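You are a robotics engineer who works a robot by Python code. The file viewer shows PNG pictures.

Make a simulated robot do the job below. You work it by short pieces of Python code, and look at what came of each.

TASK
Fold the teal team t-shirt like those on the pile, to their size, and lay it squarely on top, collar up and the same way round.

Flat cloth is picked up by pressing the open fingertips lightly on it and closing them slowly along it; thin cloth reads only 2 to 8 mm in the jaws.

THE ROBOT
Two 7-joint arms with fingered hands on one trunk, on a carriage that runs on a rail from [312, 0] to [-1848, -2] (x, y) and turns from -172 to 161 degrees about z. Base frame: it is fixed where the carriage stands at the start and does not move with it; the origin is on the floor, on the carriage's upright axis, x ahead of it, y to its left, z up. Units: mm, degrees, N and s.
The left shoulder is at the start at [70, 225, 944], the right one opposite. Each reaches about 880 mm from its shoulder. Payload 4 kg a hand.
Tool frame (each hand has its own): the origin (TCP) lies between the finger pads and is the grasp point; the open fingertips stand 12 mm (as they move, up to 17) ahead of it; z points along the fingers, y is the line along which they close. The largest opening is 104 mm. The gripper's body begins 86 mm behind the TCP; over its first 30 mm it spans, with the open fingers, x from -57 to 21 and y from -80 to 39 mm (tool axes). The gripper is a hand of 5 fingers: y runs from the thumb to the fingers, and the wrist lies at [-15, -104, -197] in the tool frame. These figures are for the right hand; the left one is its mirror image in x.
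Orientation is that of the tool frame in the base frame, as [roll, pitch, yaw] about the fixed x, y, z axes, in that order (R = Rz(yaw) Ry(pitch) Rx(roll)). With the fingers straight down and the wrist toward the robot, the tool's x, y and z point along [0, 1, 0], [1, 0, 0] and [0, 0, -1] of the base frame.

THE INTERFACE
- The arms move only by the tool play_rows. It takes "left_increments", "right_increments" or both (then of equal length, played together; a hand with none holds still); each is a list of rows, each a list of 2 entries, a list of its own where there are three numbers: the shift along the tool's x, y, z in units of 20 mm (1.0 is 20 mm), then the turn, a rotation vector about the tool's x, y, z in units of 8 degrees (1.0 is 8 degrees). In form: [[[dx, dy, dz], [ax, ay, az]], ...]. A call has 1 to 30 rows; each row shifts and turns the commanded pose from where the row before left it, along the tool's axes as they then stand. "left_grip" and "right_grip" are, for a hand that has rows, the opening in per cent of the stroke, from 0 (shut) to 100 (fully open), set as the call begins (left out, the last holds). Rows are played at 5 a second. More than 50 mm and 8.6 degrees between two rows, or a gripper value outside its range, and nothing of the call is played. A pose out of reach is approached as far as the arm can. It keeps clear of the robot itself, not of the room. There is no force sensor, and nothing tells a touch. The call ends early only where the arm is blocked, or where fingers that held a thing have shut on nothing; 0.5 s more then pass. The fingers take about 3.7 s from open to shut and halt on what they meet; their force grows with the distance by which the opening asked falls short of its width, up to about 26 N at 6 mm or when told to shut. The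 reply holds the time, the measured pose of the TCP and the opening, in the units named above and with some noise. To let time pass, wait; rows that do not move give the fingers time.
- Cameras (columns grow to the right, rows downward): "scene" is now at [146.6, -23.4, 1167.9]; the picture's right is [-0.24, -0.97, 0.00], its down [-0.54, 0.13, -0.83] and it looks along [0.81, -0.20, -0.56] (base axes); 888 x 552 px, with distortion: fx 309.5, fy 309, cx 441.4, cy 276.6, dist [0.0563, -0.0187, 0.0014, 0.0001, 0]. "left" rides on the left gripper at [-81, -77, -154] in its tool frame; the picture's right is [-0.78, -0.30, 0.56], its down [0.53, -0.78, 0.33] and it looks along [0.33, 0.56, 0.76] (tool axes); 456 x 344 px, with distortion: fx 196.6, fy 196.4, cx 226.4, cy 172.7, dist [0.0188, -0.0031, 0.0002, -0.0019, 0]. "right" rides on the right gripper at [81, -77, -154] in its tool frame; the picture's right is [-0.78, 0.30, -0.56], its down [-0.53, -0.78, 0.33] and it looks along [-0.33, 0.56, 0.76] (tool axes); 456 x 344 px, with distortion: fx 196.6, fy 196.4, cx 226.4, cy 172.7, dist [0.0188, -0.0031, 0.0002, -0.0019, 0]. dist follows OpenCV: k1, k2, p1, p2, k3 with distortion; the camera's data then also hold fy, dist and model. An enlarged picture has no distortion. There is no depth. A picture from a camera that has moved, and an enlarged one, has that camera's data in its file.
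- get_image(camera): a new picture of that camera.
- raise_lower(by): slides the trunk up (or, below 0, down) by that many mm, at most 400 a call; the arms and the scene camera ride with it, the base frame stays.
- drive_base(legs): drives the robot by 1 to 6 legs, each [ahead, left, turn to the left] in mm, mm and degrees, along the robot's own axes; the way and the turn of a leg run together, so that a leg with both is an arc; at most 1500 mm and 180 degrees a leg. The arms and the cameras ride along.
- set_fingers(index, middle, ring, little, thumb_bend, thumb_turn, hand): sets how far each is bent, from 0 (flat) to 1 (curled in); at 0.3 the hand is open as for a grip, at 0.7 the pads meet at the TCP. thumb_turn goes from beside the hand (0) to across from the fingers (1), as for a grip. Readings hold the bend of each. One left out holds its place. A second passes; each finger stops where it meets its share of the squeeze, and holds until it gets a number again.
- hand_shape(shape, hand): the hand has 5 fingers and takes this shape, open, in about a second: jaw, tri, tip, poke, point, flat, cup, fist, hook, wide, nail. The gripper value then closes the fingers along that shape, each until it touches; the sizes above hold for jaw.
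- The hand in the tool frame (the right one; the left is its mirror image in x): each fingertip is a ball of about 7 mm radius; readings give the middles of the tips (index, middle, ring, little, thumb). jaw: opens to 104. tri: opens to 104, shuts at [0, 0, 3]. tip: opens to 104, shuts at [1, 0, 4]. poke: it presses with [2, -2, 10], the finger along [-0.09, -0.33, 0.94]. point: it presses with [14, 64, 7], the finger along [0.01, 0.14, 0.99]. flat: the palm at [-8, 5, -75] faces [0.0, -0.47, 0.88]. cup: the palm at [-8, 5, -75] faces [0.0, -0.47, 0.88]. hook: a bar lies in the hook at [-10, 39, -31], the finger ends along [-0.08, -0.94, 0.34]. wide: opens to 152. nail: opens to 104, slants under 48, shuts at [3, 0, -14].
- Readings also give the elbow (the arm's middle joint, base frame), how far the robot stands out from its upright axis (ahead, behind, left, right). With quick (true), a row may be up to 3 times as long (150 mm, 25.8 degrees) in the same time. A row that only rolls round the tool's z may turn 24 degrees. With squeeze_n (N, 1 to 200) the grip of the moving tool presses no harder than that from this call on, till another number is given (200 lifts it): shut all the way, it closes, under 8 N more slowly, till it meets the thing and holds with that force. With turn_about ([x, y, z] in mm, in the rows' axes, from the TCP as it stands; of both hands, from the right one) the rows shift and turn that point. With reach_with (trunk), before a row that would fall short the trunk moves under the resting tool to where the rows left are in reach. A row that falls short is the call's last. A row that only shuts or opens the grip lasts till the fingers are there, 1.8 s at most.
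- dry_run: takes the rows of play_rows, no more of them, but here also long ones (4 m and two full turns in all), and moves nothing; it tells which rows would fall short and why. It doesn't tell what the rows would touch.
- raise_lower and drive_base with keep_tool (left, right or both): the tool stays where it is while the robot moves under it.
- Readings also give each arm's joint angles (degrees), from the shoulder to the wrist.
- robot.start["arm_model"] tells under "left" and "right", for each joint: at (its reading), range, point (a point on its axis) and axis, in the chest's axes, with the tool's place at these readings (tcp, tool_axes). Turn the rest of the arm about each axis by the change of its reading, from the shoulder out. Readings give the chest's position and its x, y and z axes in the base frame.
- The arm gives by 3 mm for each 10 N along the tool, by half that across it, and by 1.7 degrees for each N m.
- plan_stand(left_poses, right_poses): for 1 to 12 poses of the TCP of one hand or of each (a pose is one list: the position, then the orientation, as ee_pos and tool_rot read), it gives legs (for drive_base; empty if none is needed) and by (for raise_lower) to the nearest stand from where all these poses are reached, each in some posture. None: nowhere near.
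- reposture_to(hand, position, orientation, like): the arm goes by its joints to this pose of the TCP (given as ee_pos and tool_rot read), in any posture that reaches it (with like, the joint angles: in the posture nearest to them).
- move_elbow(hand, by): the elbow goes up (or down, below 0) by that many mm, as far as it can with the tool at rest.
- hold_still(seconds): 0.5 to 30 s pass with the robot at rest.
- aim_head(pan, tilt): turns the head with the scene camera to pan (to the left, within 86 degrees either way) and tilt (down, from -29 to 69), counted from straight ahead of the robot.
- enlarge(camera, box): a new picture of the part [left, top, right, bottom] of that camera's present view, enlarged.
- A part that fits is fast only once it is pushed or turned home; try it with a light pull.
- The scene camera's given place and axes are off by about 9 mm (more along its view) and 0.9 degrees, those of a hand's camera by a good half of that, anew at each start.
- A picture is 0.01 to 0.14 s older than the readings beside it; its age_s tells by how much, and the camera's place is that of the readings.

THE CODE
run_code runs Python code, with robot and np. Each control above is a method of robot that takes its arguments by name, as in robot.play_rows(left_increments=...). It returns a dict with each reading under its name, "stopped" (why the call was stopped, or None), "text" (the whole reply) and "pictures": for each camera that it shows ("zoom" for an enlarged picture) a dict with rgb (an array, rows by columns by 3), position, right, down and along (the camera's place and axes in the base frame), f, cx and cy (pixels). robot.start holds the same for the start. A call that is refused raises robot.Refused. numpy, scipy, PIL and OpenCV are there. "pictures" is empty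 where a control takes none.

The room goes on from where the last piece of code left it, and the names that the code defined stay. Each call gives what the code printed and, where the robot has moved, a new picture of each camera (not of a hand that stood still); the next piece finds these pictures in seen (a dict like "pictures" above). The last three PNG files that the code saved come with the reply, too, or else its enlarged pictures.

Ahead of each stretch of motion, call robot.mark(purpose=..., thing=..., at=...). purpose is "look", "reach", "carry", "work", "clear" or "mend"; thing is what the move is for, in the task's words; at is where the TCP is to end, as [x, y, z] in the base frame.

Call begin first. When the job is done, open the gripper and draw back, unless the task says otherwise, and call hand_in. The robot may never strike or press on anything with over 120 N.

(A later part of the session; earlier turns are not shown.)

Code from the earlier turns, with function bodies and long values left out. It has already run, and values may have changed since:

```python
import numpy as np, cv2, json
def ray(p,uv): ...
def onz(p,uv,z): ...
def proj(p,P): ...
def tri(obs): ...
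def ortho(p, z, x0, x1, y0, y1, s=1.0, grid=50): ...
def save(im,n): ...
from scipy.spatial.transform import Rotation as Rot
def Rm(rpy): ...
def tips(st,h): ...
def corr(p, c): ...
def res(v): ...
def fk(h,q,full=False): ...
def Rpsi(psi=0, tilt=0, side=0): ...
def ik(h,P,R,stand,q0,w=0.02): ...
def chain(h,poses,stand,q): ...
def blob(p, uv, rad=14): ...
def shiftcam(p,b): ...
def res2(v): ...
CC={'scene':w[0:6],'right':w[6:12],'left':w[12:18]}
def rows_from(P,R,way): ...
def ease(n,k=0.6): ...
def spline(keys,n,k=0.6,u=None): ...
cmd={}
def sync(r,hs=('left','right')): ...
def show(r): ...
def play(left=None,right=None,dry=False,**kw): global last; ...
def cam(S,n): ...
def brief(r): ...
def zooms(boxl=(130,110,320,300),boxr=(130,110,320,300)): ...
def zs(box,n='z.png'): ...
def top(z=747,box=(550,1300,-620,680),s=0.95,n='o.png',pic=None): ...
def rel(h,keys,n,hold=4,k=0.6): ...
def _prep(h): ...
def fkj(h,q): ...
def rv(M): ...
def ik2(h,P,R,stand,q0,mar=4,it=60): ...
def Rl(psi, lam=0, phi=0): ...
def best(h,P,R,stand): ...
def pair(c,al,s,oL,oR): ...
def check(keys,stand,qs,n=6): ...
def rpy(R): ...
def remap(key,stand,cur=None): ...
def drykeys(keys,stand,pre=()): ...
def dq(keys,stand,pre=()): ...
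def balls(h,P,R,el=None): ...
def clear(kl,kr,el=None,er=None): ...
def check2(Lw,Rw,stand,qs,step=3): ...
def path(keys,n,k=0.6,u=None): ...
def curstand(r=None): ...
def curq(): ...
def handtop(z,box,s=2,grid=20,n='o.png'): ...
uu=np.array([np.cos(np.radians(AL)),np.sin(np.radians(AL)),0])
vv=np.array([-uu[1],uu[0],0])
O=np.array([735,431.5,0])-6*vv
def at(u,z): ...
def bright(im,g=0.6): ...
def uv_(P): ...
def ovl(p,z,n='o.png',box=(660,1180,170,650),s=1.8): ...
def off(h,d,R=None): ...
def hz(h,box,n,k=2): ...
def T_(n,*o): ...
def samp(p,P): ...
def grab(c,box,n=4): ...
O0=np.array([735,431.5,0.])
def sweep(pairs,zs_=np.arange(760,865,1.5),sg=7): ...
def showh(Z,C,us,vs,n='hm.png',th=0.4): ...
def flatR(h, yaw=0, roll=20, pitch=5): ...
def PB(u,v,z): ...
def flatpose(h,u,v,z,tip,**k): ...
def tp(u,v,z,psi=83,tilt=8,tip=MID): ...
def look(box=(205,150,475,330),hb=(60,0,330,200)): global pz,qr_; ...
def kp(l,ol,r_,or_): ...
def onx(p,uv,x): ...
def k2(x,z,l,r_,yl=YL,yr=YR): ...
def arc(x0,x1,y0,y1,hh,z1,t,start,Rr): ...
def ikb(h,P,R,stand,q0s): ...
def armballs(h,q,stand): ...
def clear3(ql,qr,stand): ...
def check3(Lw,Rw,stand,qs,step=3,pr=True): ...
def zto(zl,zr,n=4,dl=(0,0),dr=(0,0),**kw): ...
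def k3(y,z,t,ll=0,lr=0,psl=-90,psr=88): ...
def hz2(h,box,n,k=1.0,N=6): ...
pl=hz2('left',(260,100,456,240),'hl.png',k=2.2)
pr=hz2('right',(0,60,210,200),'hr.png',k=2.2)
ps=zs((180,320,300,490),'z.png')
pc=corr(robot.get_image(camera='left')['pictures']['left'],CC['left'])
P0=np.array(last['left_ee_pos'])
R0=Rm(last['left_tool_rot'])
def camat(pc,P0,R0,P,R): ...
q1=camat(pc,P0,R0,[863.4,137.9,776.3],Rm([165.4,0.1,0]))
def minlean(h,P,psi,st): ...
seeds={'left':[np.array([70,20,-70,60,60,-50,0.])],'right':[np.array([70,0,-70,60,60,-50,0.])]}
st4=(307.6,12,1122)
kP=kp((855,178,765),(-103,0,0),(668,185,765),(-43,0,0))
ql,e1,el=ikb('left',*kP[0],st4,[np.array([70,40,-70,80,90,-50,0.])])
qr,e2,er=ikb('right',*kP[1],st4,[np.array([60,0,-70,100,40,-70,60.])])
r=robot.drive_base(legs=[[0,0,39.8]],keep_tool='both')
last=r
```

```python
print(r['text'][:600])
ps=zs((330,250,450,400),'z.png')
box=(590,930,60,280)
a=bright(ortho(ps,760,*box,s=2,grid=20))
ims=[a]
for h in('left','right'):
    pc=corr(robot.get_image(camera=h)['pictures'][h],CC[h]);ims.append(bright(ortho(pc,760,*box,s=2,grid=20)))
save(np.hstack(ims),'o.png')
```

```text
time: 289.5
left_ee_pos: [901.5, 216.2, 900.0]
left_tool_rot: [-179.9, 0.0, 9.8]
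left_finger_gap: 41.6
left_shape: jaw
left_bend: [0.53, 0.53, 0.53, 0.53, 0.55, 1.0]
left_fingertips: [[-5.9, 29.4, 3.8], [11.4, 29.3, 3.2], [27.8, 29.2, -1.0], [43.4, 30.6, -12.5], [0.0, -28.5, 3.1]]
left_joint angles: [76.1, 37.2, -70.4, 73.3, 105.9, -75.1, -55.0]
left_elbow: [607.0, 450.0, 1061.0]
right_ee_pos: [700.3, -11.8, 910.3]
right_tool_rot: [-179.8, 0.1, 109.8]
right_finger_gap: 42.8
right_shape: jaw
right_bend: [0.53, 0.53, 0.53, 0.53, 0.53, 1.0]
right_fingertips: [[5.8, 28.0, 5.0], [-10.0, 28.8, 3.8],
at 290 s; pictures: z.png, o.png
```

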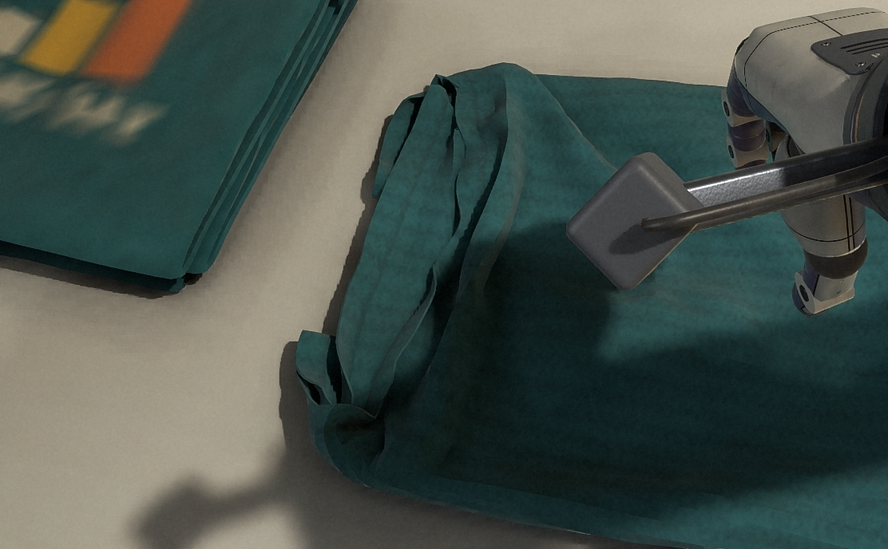

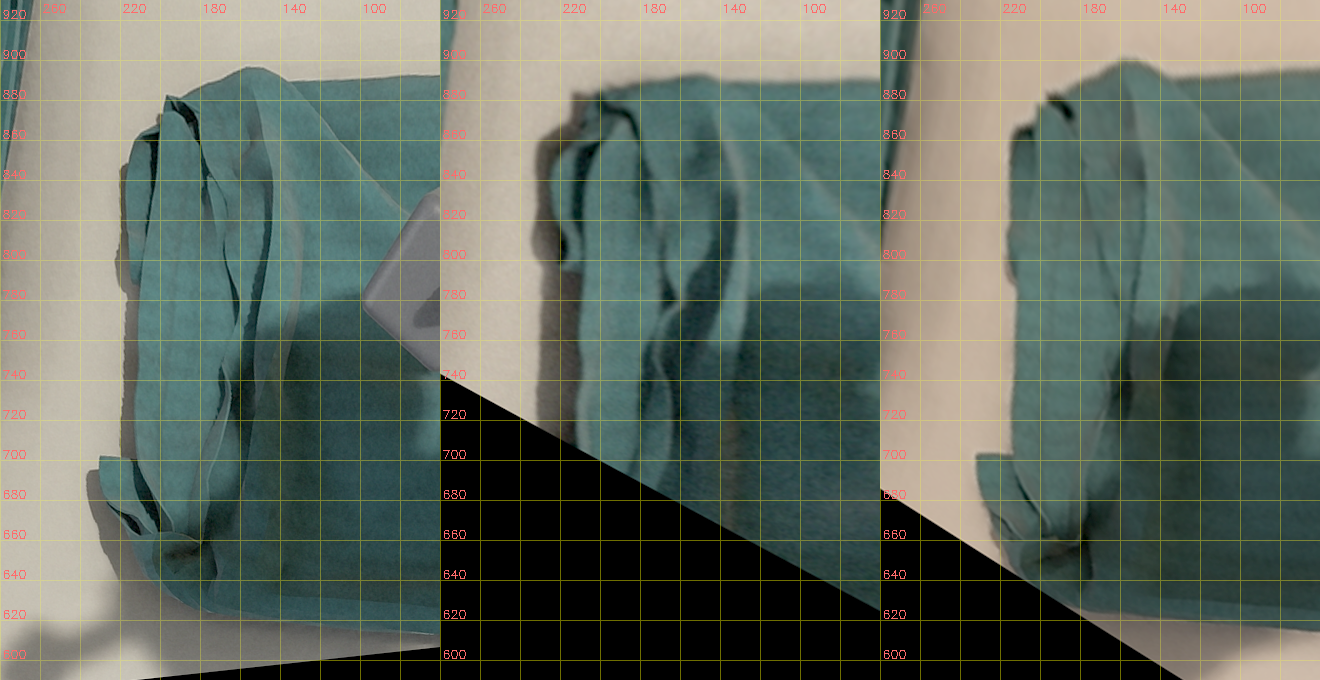

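```python
cur=curstand()
def ride(key,st_from,st_to): return remap(key,st_from,st_to)
for st in [(307.6,6.1,1122.6),(307.6,12,1122.6),(307.6,12,1170)]:
  k0=ride((cmd['left'],cmd['right']),cur,st)
  for psr,ln in ((-45,10),(-55,12),(-65,14)):
    kP=kp((838,163,762),(-98,0,0),(674,171,762),(psr,ln,psr+90))
    kA=kp((840,168,820),(-98,0,0),(674,160,820),(psr,ln,psr+90))
    kB=kp((870,210,880),(-90,0,0),(690,90,880),(-15,6,70))
    L,R=path([k0,kB,kA,kP],18)
    q,mx,mc=check3(L,R,st,curq(),pr=False)
    print(st,psr,ln,'err %.1f clear %.0f'%(mx,mc),q[0].round(0),q[1].round(0))
    print('   ',dq(list(zip(L,R)),st)[:300])
```

```text
(307.6, 6.1, 1122.6) -45 10 err 0.1 clear 32 [ 63.  34. -75.  77. 103. -70. -71.] [  77.  -17. -110.   92.   59. -108.  167.]
    every row is in reach
(307.6, 6.1, 1122.6) -55 12 err 17.9 clear 19 [ 63.  34. -75.  77. 103. -70. -71.] [  72.  -17. -106.   88.   56. -113.  170.]
    right hand would fall short: row 13 (row 13: joint 6, 7 at its end (1 is at the shoulder); short by 7.0 mm and 4.0 degrees; another posture of the arm reaches the last pose; with reach_with the robot looks for a place from which the rows are in reach)
(307.6, 6.1, 1122.6) -65 14 err 42.0 clear -3 [ 63.  34. -75.  77. 103. -70. -71.] [  71.  -18. -104.   81.   59. -113.  170.]
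    right hand would fall short: row 12, 13, 14, 15, 16, 17, 18 (row 12: joint 6, 7 at its end (1 is at the shoulder); short by 13.0 mm and 8.0 degrees; the last pose is in reach with the trunk moved by -100.0 mm; with reach_with the robot looks for a place from which the rows are in reach)
(307.6, 12, 1122.6) -45 10 err 4.7 clear 21 [ 65.  25. -76.  70. 103. -72. -73.] [  75.  -10. -108.   96.   57. -111.  170.]
    every row is in reach
(307.6, 12, 1122.6) -55 12 err 29.1 clear 4 [ 65.  25. -76.  70. 103. -72. -73.] [  72.  -10. -104.   91.   57. -113.  170.]
    right hand would fall short: row 11, 12, 13 (row 11: joint 6, 7 at its end (1 is at the shoulder); short by 4.0 mm and 2.0 degrees; another posture of the arm reaches the last pose; with reach_with the robot looks for a place from which the rows are in reach)
(307.6, 12, 1122.6) -65 14 err 53.5 clear -12 [ 65.  25. -76.  70. 103. -72. -73.] [  71.  -11. -102.   85.   60. -113.  170.]
    right hand would fall short: row 10, 11, 12, 13 (row 10: joint 6, 7 at its end (1 is at the shoulder); short by 4.0 mm and 2.0 degrees; another posture of the arm reaches the last pose; with reach_with the robot looks for a place from which the rows are in reach)
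(307.6, 12, 1170) -45 10 err 0.7 clear 23 [ 62.  22. -77.  65. 102. -69. -78.] [  70.  -11. -112.   91.   53. -108.  169.]
    every row is in reach
(307.6, 12, 1170) -55 12 err 24.7 clear 10 [ 62.  22. -77.  65. 102. -69. -78.] [  64.  -10. -105.   87.   48. -113.  170.]
    right hand would fall short: row 12, 13 (row 12: joint 6, 7 at its end (1 is at the shoulder); short by 5.0 mm and 2.0 degrees; the last pose is in reach with the trunk moved by -50.0 mm; with reach_with the robot looks for a place from which the rows are in reach)
(307.6, 12, 1170) -65 14 err 48.9 clear -9 [ 62.  22. -77.  65. 102. -69. -78.] [  62.  -11. -101.   81.   48. -113.  170.]
    right hand would fall short: row 11, 12, 13, 14, 15, 16, 17, 18 (row 11: joint 6, 7 at its end (1 is at the shoulder); short by 5.0 mm and 3.0 degrees; another posture of the arm reaches the last pose; with reach_with the robot looks for a place from which the rows are in reach)
at 290 s; pictures: scene
```

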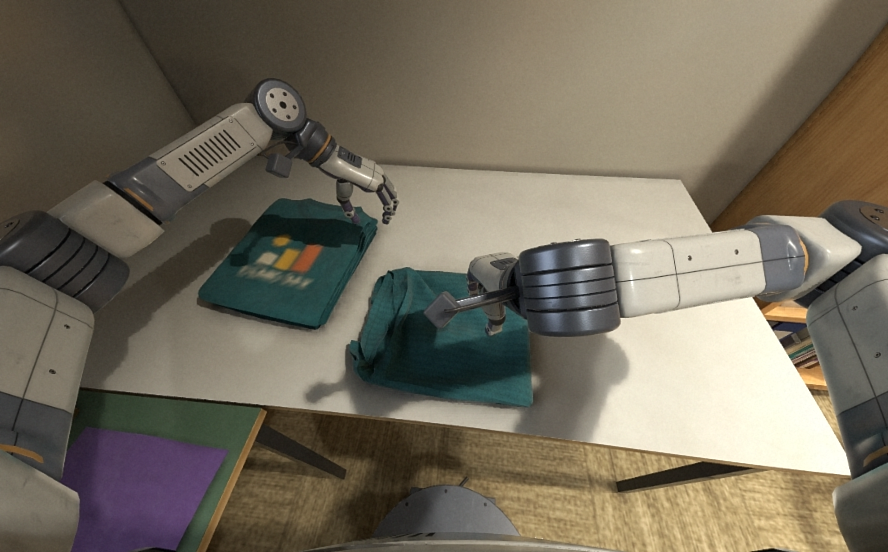

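```python
cur=curstand()
k0=(cmd['left'],cmd['right'])
kP=kp((838,163,760),(-98,0,0),(674,171,760),(-43,9,47))
kA=kp((840,168,820),(-98,0,0),(674,160,820),(-41,9,47))
kB=kp((870,210,880),(-90,0,0),(690,90,880),(-15,6,70))
L0,R0_=path([k0,kB,kA,kP],18)
qP,mx,mc=check3(L0,R0_,cur,curq(),pr=False);print(mx,mc)
K=[kP,kp((840,140,850),(-96,0,0),(677,143,850),(-36,6,40)),kp((838,125,960),(-86,5,-60),(678,95,960),(-22,10,0)),kp((825,190,1050),(-68,8,-40),(683,110,1050),(-3,12,0)),kp((775,350,1090),(-42,8,-20),(695,207,1090),(18,10,10)),kp(PB(-12,82,1090),(-18,6,-7),PB(-12,-82,1090),(35,8,10))]
L1,R1=path(K,28)
q,mx,mc=check3(L1,R1,cur,qP,step=2);print(mx,mc)
K2=[K[-1],kp(PB(10,82,1040),(-18,6,-7),PB(10,-82,1040),(35,8,10)),kp(PB(140,82,930),(-18,8,-7),PB(140,-82,930),(35,12,10)),kp(PB(268,82,820),(-18,10,-7),PB(268,-82,820),(35,20,10)),kp(PB(330,82,818),(-18,26,-7),PB(330,-82,818),(35,36,10))]
L2,R2=path(K2,20)
q2,mx,mc=check3(L2,R2,cur,q,step=2);print(mx,mc)
print(dq([kB,kA]+K+K2[1:],cur))
```

```text
0.09138148482765428 32.3950528640985
0 [838. 160. 771.] [674. 168. 771.] e 0 0 clear 33 19 0 [ 64.  34. -75.  78. 103. -70. -69.] [  77.  -16. -109.   94.   58. -109.  163.] [598. 433. 999.] [ 701.  -74. 1046.]
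2 [839. 151. 800.] [676. 160. 800.] e 0 0 clear 35 19 0 [ 66.  34. -74.  81. 104. -71. -65.] [  81.  -14. -106.   98.   60. -111.  161.] [ 603.  434. 1011.] [ 709.  -82. 1064.]
4 [840. 142. 838.] [677. 147. 838.] e 0 0 clear 41 18 0 [ 70.  34. -73.  83. 104. -73. -61.] [  86.  -12. -103.  103.   64. -113.  159.] [ 609.  435. 1026.] [ 717.  -93. 1092.]
6 [840. 134. 883.] [677. 127. 883.] e 0 0 clear 59 18 0 [ 73.  35. -72.  87. 105. -73. -54.] [  94.   -9. -102.  110.   69. -113.  157.] [ 609.  441. 1043.] [ 723. -106. 1142.]
8 [839. 126. 933.] [678. 101. 933.] e 0 0 clear 68 0 0 [ 76.  37. -69.  91. 106. -72. -46.] [ 103.   -6.  -99.  118.   73. -113.  153.] [ 608.  449. 1061.] [ 722. -128. 1194.]
10 [836. 131. 985.] [679.  96. 985.] e 0 0 clear 72 0 0 [ 80.  40. -67.  95. 106. -70. -36.] [ 110.   -3.  -95.  121.   75. -112.  144.] [ 600.  463. 1083.] [ 714. -145. 1237.]
12 [ 829.  173. 1038.] [ 682.  105. 1038.] e 0 0 clear 71 0 0 [ 84.  47. -65. 100. 106. -71. -27.] [ 115.    0.  -89.  121.   75. -110.  130.] [ 570.  493. 1106.] [ 705. -165. 1268.]
14 [ 817.  221. 1064.] [ 685.  123. 1064.] e 0 0 clear 69 0 0 [ 86.  55. -63. 104. 105. -71. -20.] [ 117.    2.  -86.  119.   74. -106.  118.] [ 532.  521. 1117.] [ 701. -173. 1278.]
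16 [ 798.  278. 1081.] [ 689.  157. 1081.] e 0 0 clear 61 0 0 [ 87.  64. -61. 107. 105. -72. -15.] [ 117.   -0.  -84.  114.   73. -101.  108.] [ 485.  545. 1124.] [ 698. -163. 1281.]
18 [ 779.  337. 1090.] [ 694.  197. 1090.] e 0 0 clear 55 0 0 [ 87.  73. -60. 109. 106. -72. -13.] [117.  -3. -84. 107.  71. -96.  99.] [ 436.  562. 1127.] [ 695. -144. 1278.]
20 [ 764.  388. 1090.] [ 699.  236. 1090.] e 0 0 clear 51 0 0 [ 87.  80. -59. 108. 105. -73. -12.] [116.  -7. -84. 100.  70. -91.  92.] [ 397.  569. 1129.] [ 692. -122. 1272.]
22 [ 752.  435. 1090.] [ 703.  275. 1090.] e 0 0 clear 47 0 0 [ 87.  84. -59. 106. 105. -73. -12.] [115. -12. -84.  92.  69. -87.  85.] [ 368.  571. 1130.] [ 686.  -96. 1265.]
24 [ 743.  474. 1090.] [ 708.  312. 1090.] e 0 0 clear 41 0 0 [ 87.  88. -59. 104. 104. -74. -12.] [115. -16. -84.  84.  69. -84.  78.] [ 348.  572. 1131.] [ 677.  -71. 1258.]
26 [ 736.  503. 1090.] [ 712.  341. 1090.] e 0 0 clear 37 0 0 [ 86.  90. -60. 102. 104. -74. -12.] [114. -21. -84.  76.  69. -81.  72.] [ 336.  571. 1132.] [ 668.  -49. 1252.]
27 [ 733.  514. 1090.] [ 713.  352. 1090.] e 0 3 clear 40 0 0 [ 86.  90. -60. 101. 103. -74. -12.] [120. -21. -90.  74.  77. -73.  72.] [ 332.  571. 1132.] [ 654.  -48. 1277.]
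3.4579117122227685 32.71744498170514
0 [ 737.  514. 1079.] [ 717.  351. 1079.] e 0 3 clear 39 0 0 [ 85.  91. -61. 101. 103. -72. -12.] [118. -21. -90.  75.  75. -73.  72.] [ 331.  571. 1131.] [ 659.  -47. 1267.]
1 [ 742.  513. 1065.] [ 722.  350. 1065.] e 0 2 clear 38 0 0 [ 84.  91. -62. 102. 103. -70. -13.] [115. -21. -90.  75.  72. -74.  73.] [ 331.  571. 1131.] [ 666.  -47. 1253.]
2 [ 750.  512. 1049.] [ 730.  350. 1049.] e 0 1 clear 36 0 0 [ 83.  91. -63. 102. 102. -67. -13.] [112. -21. -90.  75.  68. -75.  72.] [ 333.  571. 1130.] [ 673.  -46. 1237.]
4 [ 775.  509. 1015.] [ 755.  346. 1015.] e 0 0 clear 36 0 0 [ 80.  88. -66. 100. 100. -61. -13.] [108. -20. -94.  74.  65. -71.  73.] [ 348.  572. 1125.] [ 682.  -49. 1219.]
6 [815. 504. 982.] [795. 341. 982.] e 0 0 clear 37 0 0 [ 77.  82. -69.  96.  97. -56. -14.] [104. -19. -98.  72.  62. -66.  71.] [ 381.  571. 1116.] [ 692.  -55. 1197.]
8 [863. 498. 947.] [843. 335. 947.] e 0 0 clear 39 0 0 [ 75.  75. -71.  88.  95. -51. -15.] [ 100.  -18. -102.   66.   59.  -60.   68.] [ 424.  564. 1102.] [ 699.  -59. 1172.]
10 [908. 493. 906.] [888. 330. 906.] e 0 0 clear 42 0 0 [ 73.  67. -72.  79.  94. -47. -18.] [  95.  -19. -106.   59.   55.  -53.   66.] [ 465.  550. 1084.] [ 701.  -57. 1143.]
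12 [949. 487. 858.] [929. 325. 858.] e 0 0 clear 46 0 0 [ 70.  59. -73.  68.  95. -42. -24.] [  88.  -20. -110.   49.   50.  -45.   65.] [ 505.  530. 1062.] [ 697.  -48. 1106.]
14 [989. 482. 826.] [969. 320. 826.] e 0 3 clear 53 0 0 [ 69.  50. -71.  55.  98. -41. -31.] [ 74. -21. -90.  37.  30. -43.  51.] [ 546.  500. 1043.] [ 682.  -45. 1036.]
15 [1009.  480.  820.] [988. 317. 820.] e 0 9 clear 62 0 0 [ 69.  45. -70.  48. 100. -41. -36.] [ 73. -21. -90.  34.  29. -38.  50.] [ 567.  483. 1038.] [ 681.  -45. 1032.]
16 [1028.  478.  819.] [1007.  315.  819.] e 0 11 clear 67 0 0 [ 67.  43. -67.  44. 103. -37. -42.] [ 72. -21. -90.  32.  21. -34.  55.] [ 574.  473. 1029.] [ 679.  -45. 1026.]
17 [1046.  475.  818.] [1025.  313.  818.] e 0 14 clear 72 0 0 [ 66.  40. -63.  40. 107. -35. -49.] [ 71. -21. -90.  29.  12. -31.  60.] [ 582.  461. 1019.] [ 677.  -45. 1019.]
18 [1061.  474.  818.] [1041.  311.  818.] e 0 19 clear 78 0 0 [ 65.  37. -59.  35. 110. -33. -58.] [ 70. -21. -90.  27.   3. -28.  66.] [ 591.  448. 1011.] [ 675.  -46. 1014.]
19 [1073.  472.  818.] [1052.  309.  818.] e 0 22 clear 82 0 0 [ 64.  34. -55.  31. 113. -33. -65.] [ 69. -21. -90.  26.  -4. -26.  72.] [ 600.  435. 1007.] [ 674.  -46. 1011.]
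22.453131407656716 35.56278466614013
right hand would fall short: row 8, 9, 11, 12 (row 8: the arm would meet the robot's body; short by 24.0 mm and 3.0 degrees; the last pose is in reach with the trunk moved by -200.0 mm; with reach_with the robot looks for a place from which the rows are in reach)
at 290 s; pictures: scene
```

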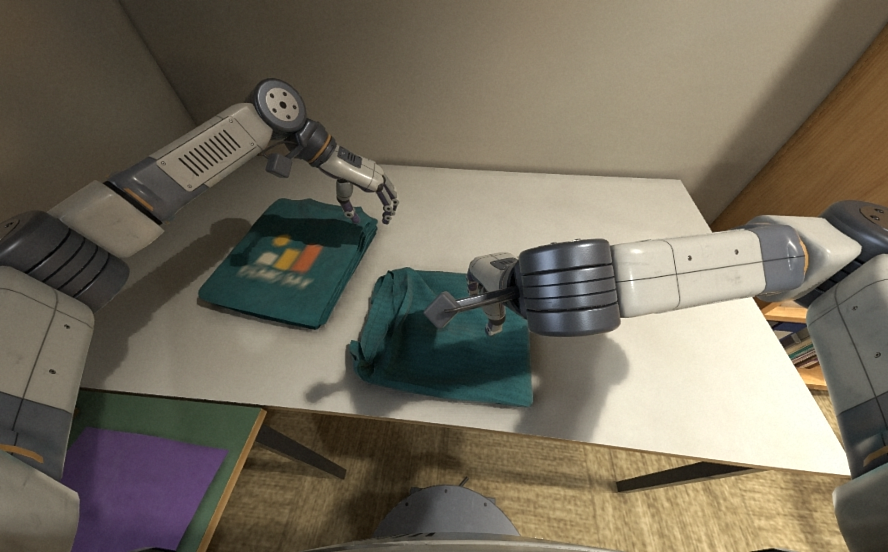

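```python
st5=(307.6,17,1122.6)
kk=remap(K[3],cur,st5)
K2=[kp(PB(-12,82,1090),(-15,6,0),PB(-12,-82,1090),(35,8,10)),kp(PB(10,82,1040),(-15,6,0),PB(10,-82,1040),(35,8,10)),kp(PB(140,82,930),(-15,9,0),PB(140,-82,930),(35,9,10)),kp(PB(268,82,820),(-15,16,0),PB(268,-82,820),(35,10,10)),kp(PB(330,82,818),(-15,32,0),PB(330,-82,818),(35,26,10))]
L2,R2=path([kk]+K2,24)
qk=check3(*path(K[:4],12),cur,qP,pr=False)[0]
q2,mx,mc=check3(L2,R2,st5,qk,step=3);print(mx,mc)
print(dq(K2,st5,pre=[kB,kA]+K[:4]))
kP=kp((838,163,790),(-98,0,0),(674,171,790),(-43,9,47))
kA=kp((840,168,830),(-98,0,0),(674,160,830),(-40,9,47))
L0,R0_=path([k0,kB,kA,kP],17)
q,mx,mc=check3(L0,R0_,cur,curq(),pr=False);print(mx,mc)
d=play(L0,R0_,dry=True)
if 'every row' in d['text'] and mc>20:
    r=play(L0,R0_);show(r);print(r['left_elbow'],r['right_elbow'],clear3(*curq(),curstand()))
    zooms((100,80,380,340),(100,80,380,340))
```

```text
0 [ 772.  308. 1057.] [ 657.  197. 1057.] e 0 0 clear 66 0 0 [ 85.  53. -63. 102. 106. -71. -24.] [ 116.   -0.  -87.  118.   74. -107.  121.] [ 439.  550. 1113.] [ 724.  -84. 1275.]
3 [ 748.  404. 1078.] [ 668.  269. 1078.] e 0 0 clear 50 0 0 [ 86.  64. -61.  99. 108. -75. -24.] [ 117.   -6.  -87.  103.   71. -100.  107.] [ 380.  569. 1121.] [ 709.  -52. 1275.]
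6 [ 734.  491. 1089.] [ 691.  335. 1089.] e 0 0 clear 39 0 0 [ 88.  70. -61.  95. 104. -76. -19.] [115. -11. -87.  88.  69. -91.  89.] [ 342.  574. 1127.] [ 700.  -27. 1265.]
9 [ 744.  513. 1062.] [ 725.  350. 1062.] e 0 0 clear 29 0 0 [ 86.  72. -63.  97.  95. -70.  -7.] [111.  -9. -89.  84.  67. -82.  78.] [ 333.  575. 1123.] [ 716.  -33. 1241.]
12 [820. 504. 978.] [799. 341. 978.] e 0 0 clear 29 0 0 [ 79.  63. -68.  89.  89. -58.  -9.] [102.  -5. -98.  82.  59. -72.  76.] [ 384.  567. 1097.] [ 742.  -52. 1192.]
15 [906. 493. 908.] [886. 330. 908.] e 0 0 clear 27 0 0 [ 74.  49. -70.  73.  86. -48. -15.] [  94.   -3. -103.   70.   54.  -60.   69.] [ 456.  537. 1065.] [ 753.  -62. 1145.]
18 [976. 484. 833.] [956. 321. 833.] e 0 0 clear 25 0 0 [ 69.  35. -68.  51.  90. -38. -29.] [  86.   -5. -106.   53.   53.  -47.   61.] [ 516.  488. 1027.] [ 747.  -50. 1093.]
21 [1040.  476.  819.] [1020.  313.  819.] e 0 0 clear 28 0 0 [ 68.  21. -57.  28. 102. -32. -57.] [  82.   -8. -109.   40.   47.  -37.   60.] [ 569.  425. 1011.] [ 738.  -37. 1071.]
22 [1058.  474.  818.] [1038.  311.  818.] e 2 0 clear 28 0 0 [ 68.  16. -50.  20. 108. -30. -72.] [  81.   -8. -111.   37.   40.  -34.   64.] [ 583.  403. 1010.] [ 735.  -34. 1065.]
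23 [1073.  472.  818.] [1052.  309.  818.] e 9 0 clear 23 0 0 [ 67.  15. -47.  20. 111. -27. -78.] [  80.   -9. -112.   34.   35.  -32.   68.] [ 583.  398. 1003.] [ 731.  -30. 1058.]
8.993500723618705 22.781137275602177
left hand would fall short: row 11 (row 11: the arm is stretched; short by 11.0 mm and 3.0 degrees; the last pose is in reach with the trunk moved by -50.0 mm; with reach_with the robot looks for a place from which the rows are in reach)
0.07471167189760332 31.968666220869864
every row is in reach
left fingertips at the last pose, as now bent (base frame): [[828.0, 135.0, 787.0], [845.0, 133.0, 787.0], [862.0, 130.0, 791.0], [876.0, 126.0, 803.0], [842.0, 192.0, 788.0]]
right fingertips at the last pose, as now bent (base frame): [[699.0, 157.0, 787.0], [688.0, 144.0, 784.0], [676.0, 131.0, 785.0], [666.0, 118.0, 795.0], [652.0, 192.0, 787.0]]
t 293.4 stopped None
left [837.9, 162.8, 790.0] [179.9, -0.2, -8.1] gap 41.6 dev [-0.1 -0.2  0. ] q [ 65.  35. -74.  80. 104. -71. -68.]
   tips [[-5.9, 29.4, 3.8], [11.4, 29.3, 3.2], [27.8, 29.2, -1.0], [43.4, 30.6, -12.5], [0.0, -28.5, 3.1]] z [786.2 786.9 791.1 802.7 786.9]
right [674.0, 171.3, 789.5] [-179.9, -9.2, 47.0] gap 42.8 dev [ 0.   0.3 -0.5] q [  74.  -14. -103.   95.   53. -115.  161.]
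   tips [[5.8, 28.0, 5.0], [-10.0, 28.8, 3.8], [-27.5, 29.3, -0.4], [-42.3, 30.3, -11.8], [-0.2, -30.2, 3.5]] z [785.4 784.1 785.4 794.3 786.1]
[598.0, 438.0, 1007.0] [699.0, -80.0, 1028.0] (np.float64(32.41584389945679), 18, 0)
at 294 s; pictures: scene, right, left, h.png
```

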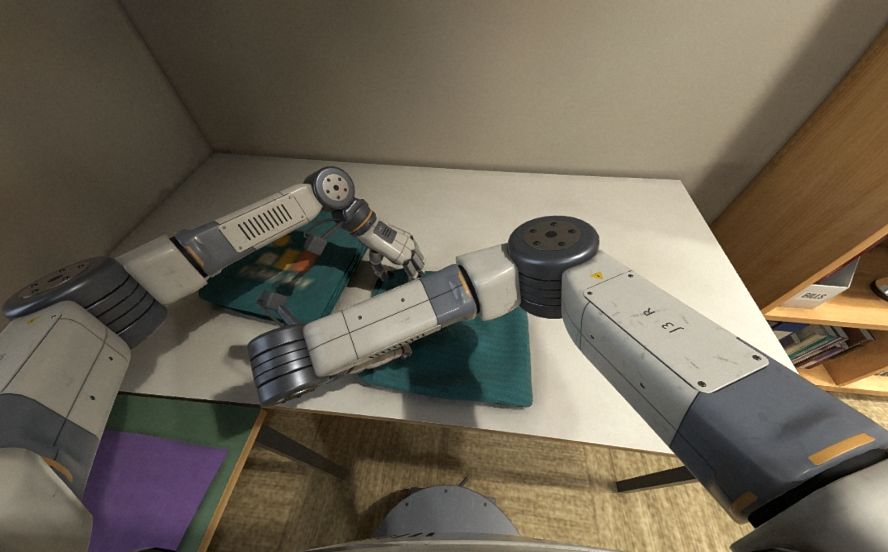

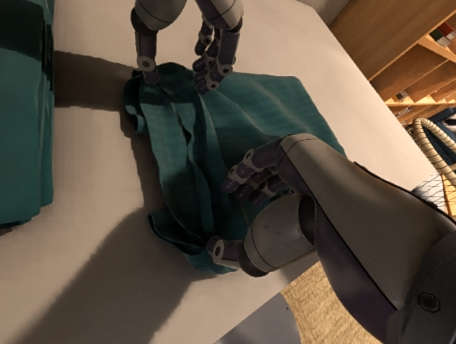

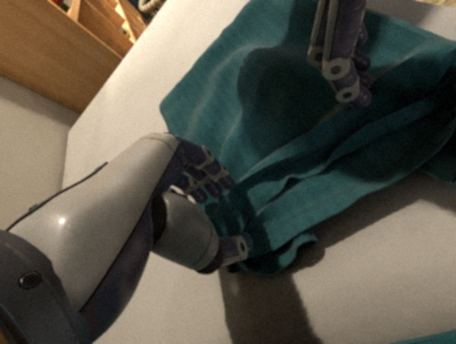

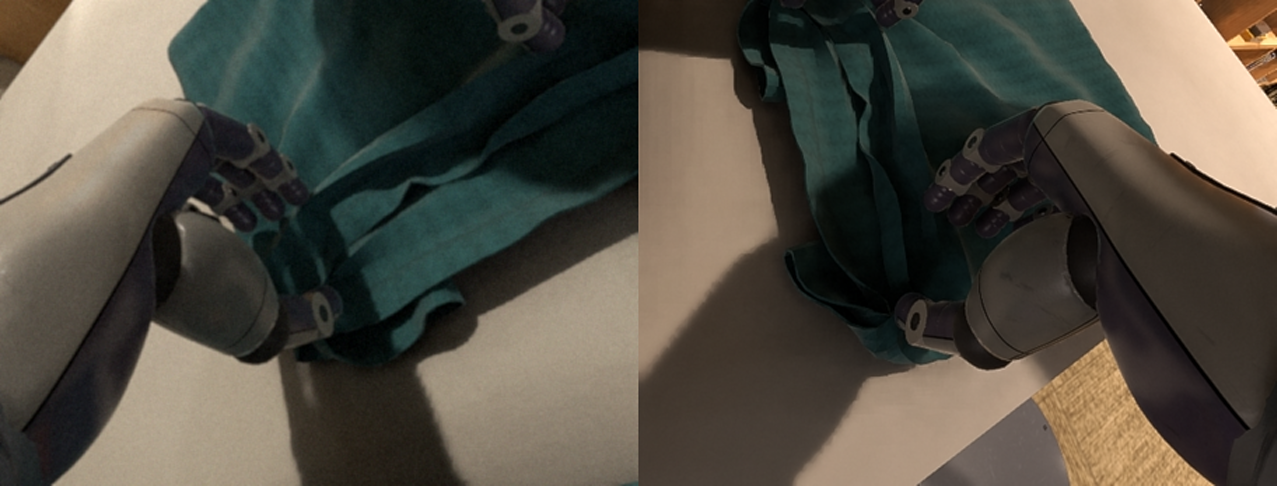

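```python
def tilt(R,t): return R@Rot.from_euler('X',-t,degrees=True).as_matrix()
kC=((np.array([839,162,758.5]),tilt(Rl(-98),3.0)),(np.array([675,171,758.5]),tilt(Rl(-42,8,48),3.5)))
L,R=path([(cmd['left'],cmd['right']),kC],6)
d=play(L,R,dry=True)
if 'every row' in d['text']:
    r=play(L,R);brief(r);print(tips(r,'left').round(1),tips(r,'right').round(1),r['right_joint angles'])
    zooms((100,80,380,340),(100,80,380,340))
```

```text
every row is in reach
left fingertips at the last pose, as now bent (base frame): [[829.0, 134.0, 757.0], [846.0, 132.0, 757.0], [862.0, 130.0, 760.0], [877.0, 126.0, 773.0], [843.0, 191.0, 754.0]]
right fingertips at the last pose, as now bent (base frame): [[700.0, 157.0, 757.0], [689.0, 144.0, 755.0], [678.0, 131.0, 756.0], [667.0, 118.0, 766.0], [653.0, 192.0, 753.0]]
l cmd z 758.5 dev [-0.2  0.   1.3] rot [176.8, -0.3, -8.0] gap 43.2 tips [[29.4, 3.8], [28.7, 2.7], [-29.5, 2.9]] None
r cmd z 758.5 dev [-0.1  0.5  2.5] rot [176.5, -8.2, 48.0] gap 43.2 tips [[28.0, 5.0], [28.8, 3.8], [-30.2, 3.5]] None
[[828.9 133.5 757.6]
 [846.  131.9 758.8]
 [862.3 129.3 762.6]
 [877.5 126.4 774.2]
 [842.5 191.1 755.3]] [[700.1 157.2 758.6]
 [690.  145.  757.6]
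 [678.2 131.5 759.2]
 [667.5 119.2 768.5]
 [653.  191.9 755.7]] [70.8, -16.6, -106.7, 90.1, 49.9, -115.1, 159.3]
at 297 s; pictures: scene, right, left, h.png
```

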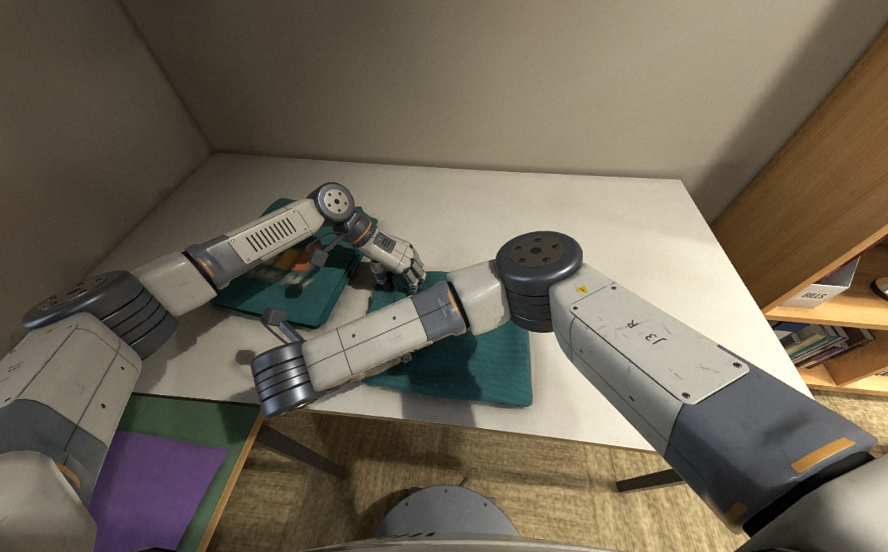

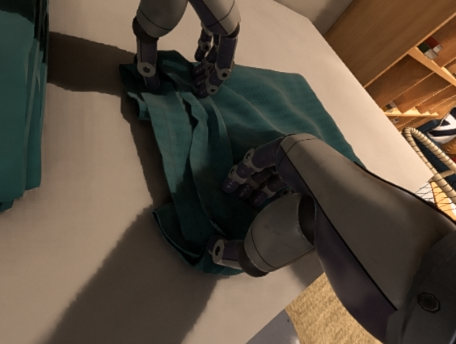

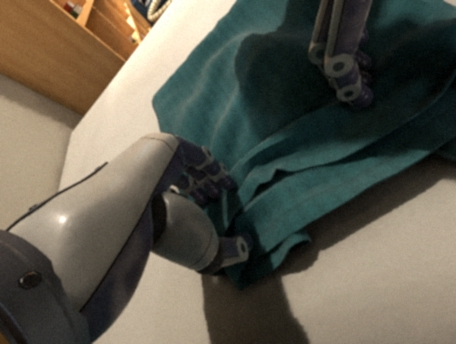

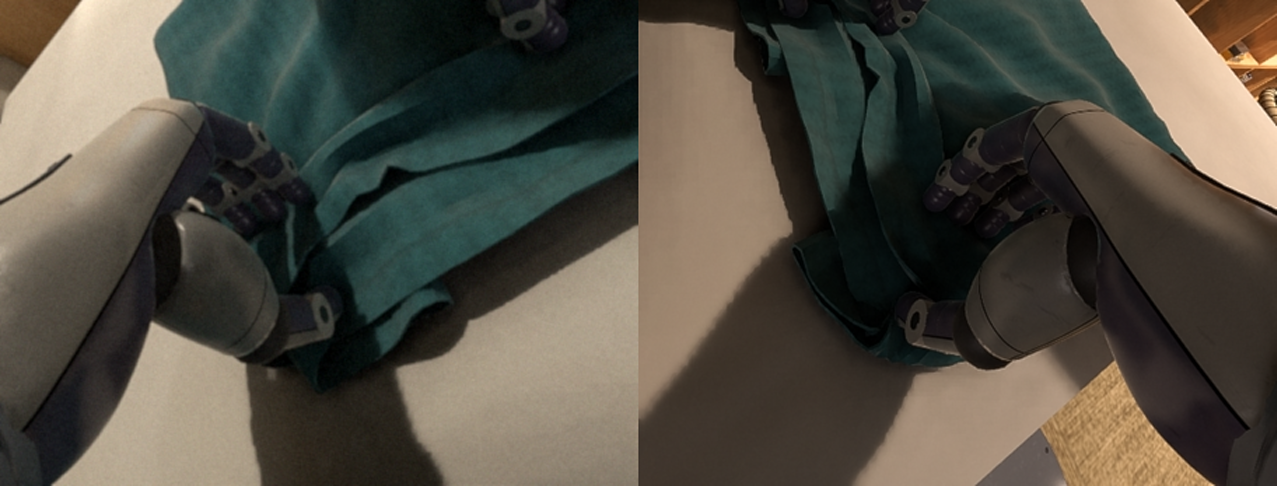

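```python
a=(cmd['left'][0]+[0,0,-2.3],cmd['left'][1]);b=(cmd['right'][0]+[0,0,-1.2],cmd['right'][1])
r=play([a]*11,[b]*11,left_grip=0,right_grip=0);brief(r)
pl=hz2('left',(130,110,400,320),'hl.png',k=1.8,N=3)
pr=hz2('right',(100,30,330,300),'hr.png',k=2,N=3)
```

```text
l cmd z 756.2 dev [-1.1 -1.6  3.2] rot [176.7, -0.4, -8.2] gap 0.0 tips [[5.4, 5.4], [5.8, 5.1], [-8.2, 4.7]] None
r cmd z 757.3 dev [ 0.2 -0.8  2.7] rot [176.3, -8.1, 48.0] gap 0.0 tips [[1.5, 3.8], [-0.1, 3.8], [-14.2, 1.6]] None
at 304 s; pictures: scene, right, left, hl.png, hr.png
```

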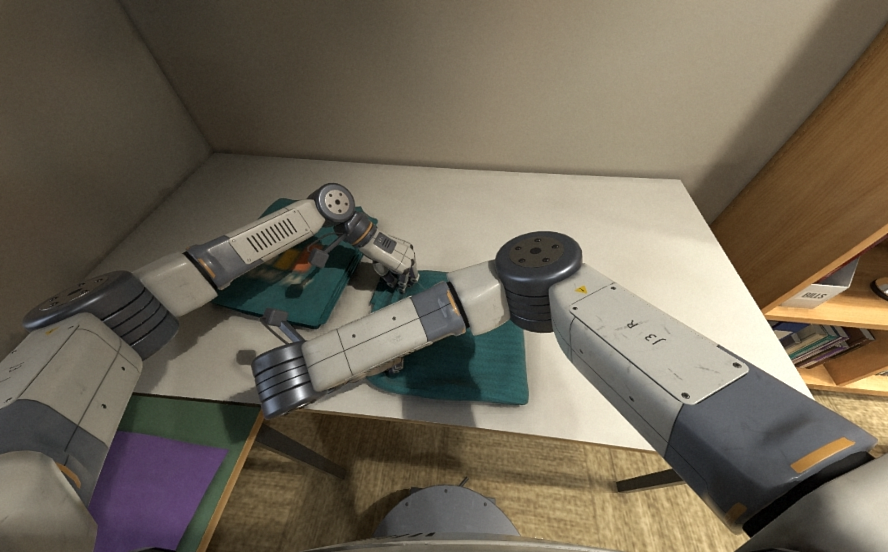

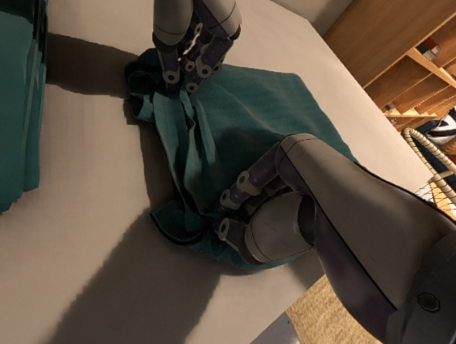

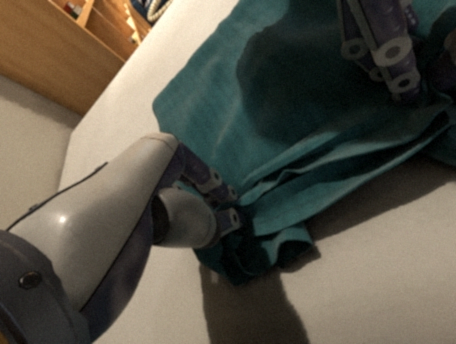

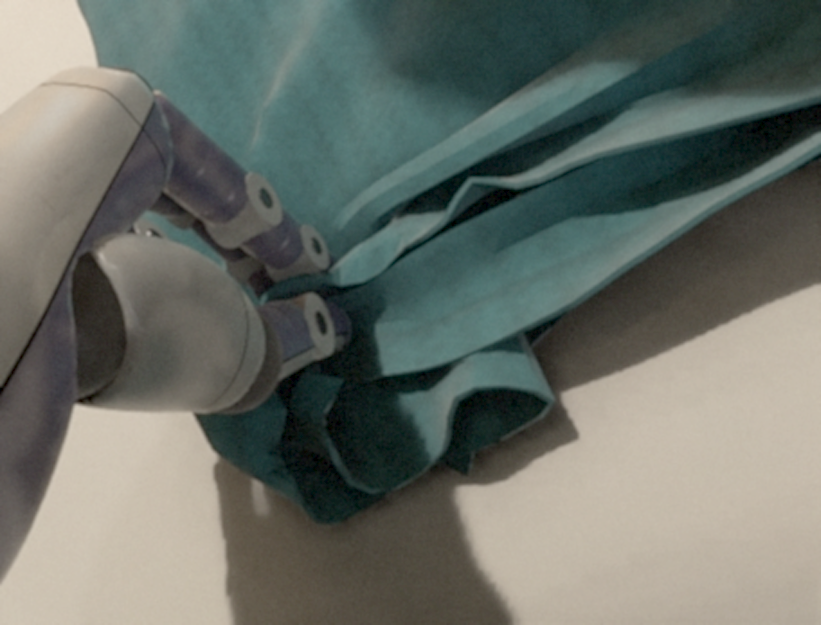

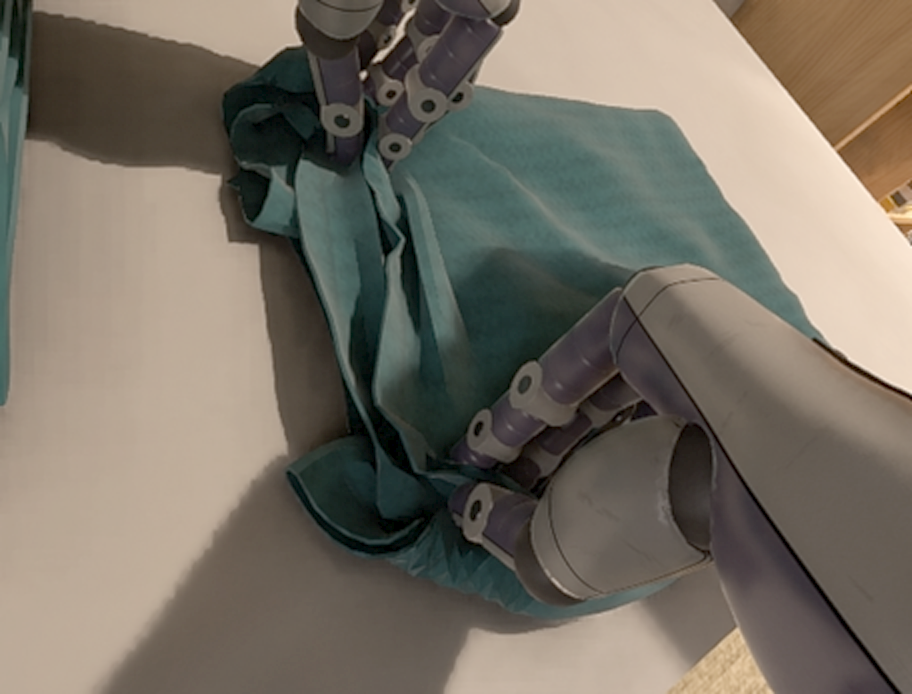

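```python
robot.mark(purpose='carry',thing='folded teal t-shirt, onto the pile',at=[1012,480,820])
k1=((np.array([839,156,808.]),Rl(-97)),(np.array([676,163,808.]),Rl(-39,8,48)))
L,R=path([(cmd['left'],cmd['right']),k1],7)
d=play(L,R,dry=True)
if 'every row' in d['text']:
    r=play(L,R);brief(r)
    pl=hz2('left',(130,110,400,320),'hl.png',k=1.8,N=3)
    pr=hz2('right',(100,30,330,300),'hr.png',k=2,N=3)
```

```text
every row is in reach
left fingertips at the last pose, as now bent (base frame): [[832.0, 152.0, 803.0], [848.0, 149.0, 804.0], [866.0, 152.0, 807.0], [881.0, 149.0, 820.0], [840.0, 164.0, 804.0]]
right fingertips at the last pose, as now bent (base frame): [[682.0, 168.0, 805.0], [669.0, 155.0, 802.0], [657.0, 144.0, 805.0], [649.0, 128.0, 814.0], [666.0, 173.0, 806.0]]
l cmd z 808.0 dev [-0.7  0.7 -0.3] rot [179.8, 0.1, -7.2] gap 0.0 tips [[5.4, 5.4], [5.8, 5.1], [-8.2, 4.7]] None
r cmd z 808.0 dev [-0.3  0.1 -0.3] rot [179.5, -7.9, 51.1] gap 0.0 tips [[2.1, 3.7], [0.0, 4.1], [-13.0, 2.0]] None
at 307 s; pictures: scene, right, left, hl.png, hr.png
```

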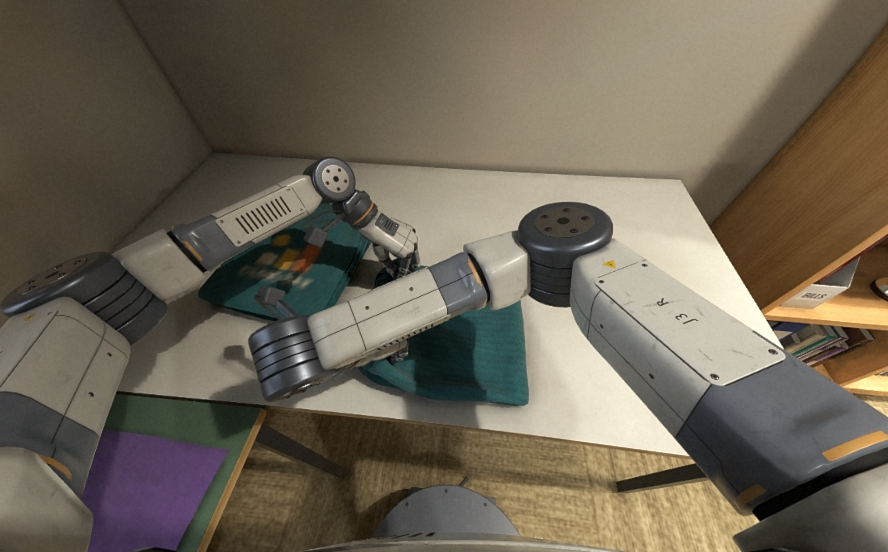

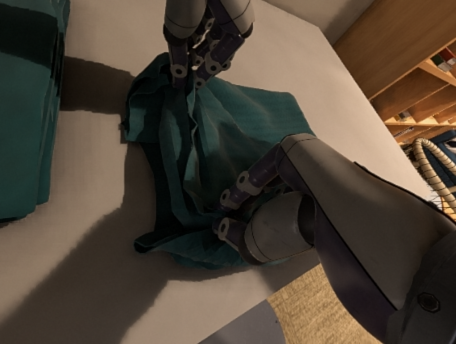

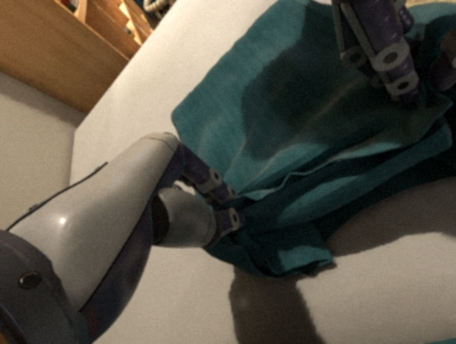

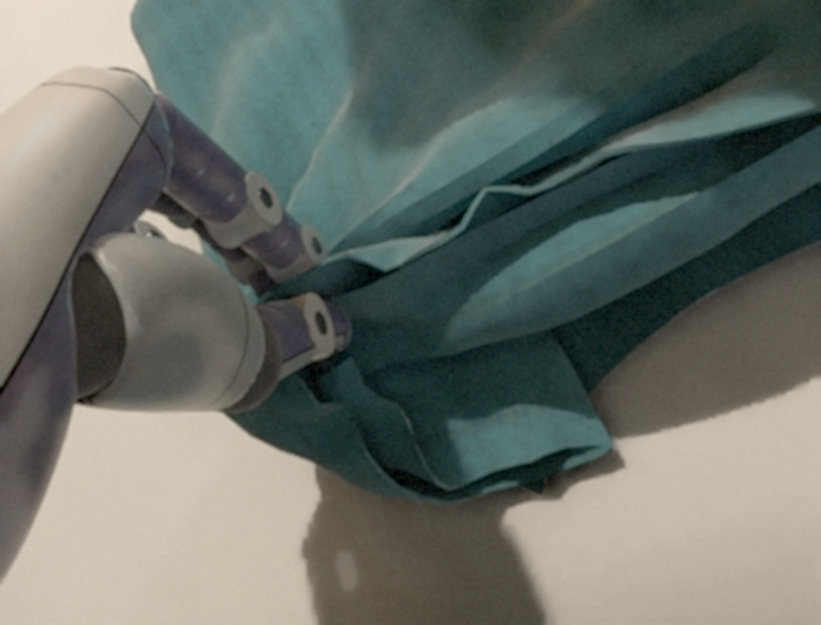

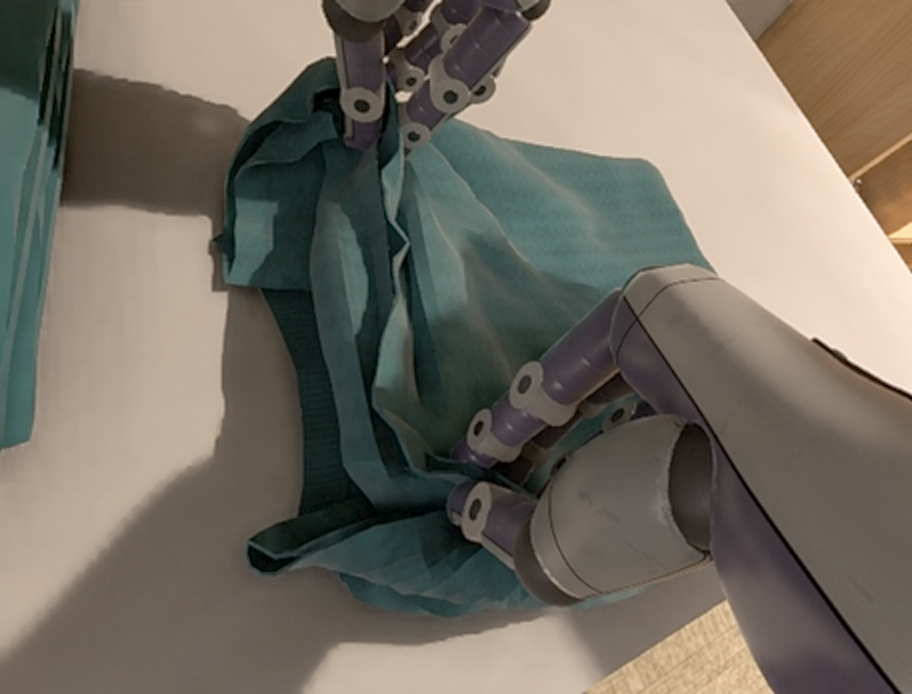

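```python
cur=curstand()
pl0=corr(robot.get_image(camera='left')['pictures']['left'],CC['left']);pr0=corr(robot.get_image(camera='right')['pictures']['right'],CC['right'])
ps0=corr(robot.get_image(camera='scene')['pictures']['scene'],CC['scene'])
print('neck far',onz(pl,(543,491),743),onz(pr,(212,243),743))
print('back neck',onz(pr,(300,420),743),onz(pl,(700,295),743))
print('fold corners',onz(ps0,(528,404),755),onz(pl0,(172,112),760),onz(pr0,(291,92),760))
print('table edge',onz(ps0,[(130,393),(420,419),(640,446),(780,461)],740))
def rigid(c0,c1,ang,A,B,psA,psB,zA,zB,n,lag=0.0):
    out=[]
    for t in ease(n,0.7):
        a=np.radians(ang*t);M=np.array([[np.cos(a),-np.sin(a)],[np.sin(a),np.cos(a)]]);s=t**(1+lag)
        c=np.array(c0)*(1-s)+np.array(c1)*s
        out.append(((np.r_[c+M@A,zA],Rpsi(psA+ang*t,1.2)),(np.r_[c+M@B,zB],Rpsi(psB+ang*t,1.2))))
    return out
c0=np.array([755,58.]);c1=np.array([697,40.]);A=np.array([65,55.]);Bp=np.array([-65,-110.])
for psA,psB in ((-100,-45),(-120,-30),(-80,-45)):
    ks=rigid(c0,c1,90,A,Bp,psA,psB,760,760,10,1.0)
    k0=kp(np.r_[c0+A,820],(psA,0,0),np.r_[c0+Bp,820],(psB,0,0))
    L,R=path([(cmd['left'],cmd['right']),k0]+ks,30)
    q,mx,mc=check3(L,R,cur,curq(),pr=False);print(psA,psB,mx,mc,q[0].round(0),q[1].round(0))
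    print('   ',dq([k0]+ks,cur)[:400])
```

```text
neck far [[823.99498335 228.967477   743.        ]] [[821.44648286 227.47464141 743.        ]]
back neck [[726.75559881 206.45459054 743.        ]] [[749.73229425 205.22613995 743.        ]]
fold corners [[ 620.15948408 -106.1734832   755.        ]] [[ 881.77130472 -118.3394719   760.        ]] [[ 900.76929805 -122.333176    760.        ]]
table edge [[ 573.13819757  596.68726765  740.        ]
 [ 579.10926861   76.68143877  740.        ]
 [ 581.45018032 -283.78810282  740.        ]
 [ 586.53269018 -492.38077993  740.        ]]
-100 -45 0.06399142178143863 41.77551522226992 [ 33.  40. -77. 140.   6. -90.  68.] [ 104.   30. -140.  114.   24.  -29.   92.]
    every row is in reach
-120 -30 0.09665954500737449 42.69408416607473 [ 35.  47. -75. 139.  17. -72.  50.] [ 107.   28. -145.  110.   21.  -14.   85.]
    every row is in reach
-80 -45 0.09904423429055292 40.2477683082177 [  32.   31.  -78.  137.   -1. -108.   83.] [ 104.   30. -140.  114.   24.  -29.   92.]
    every row is in reach
at 307 s; pictures: scene
```

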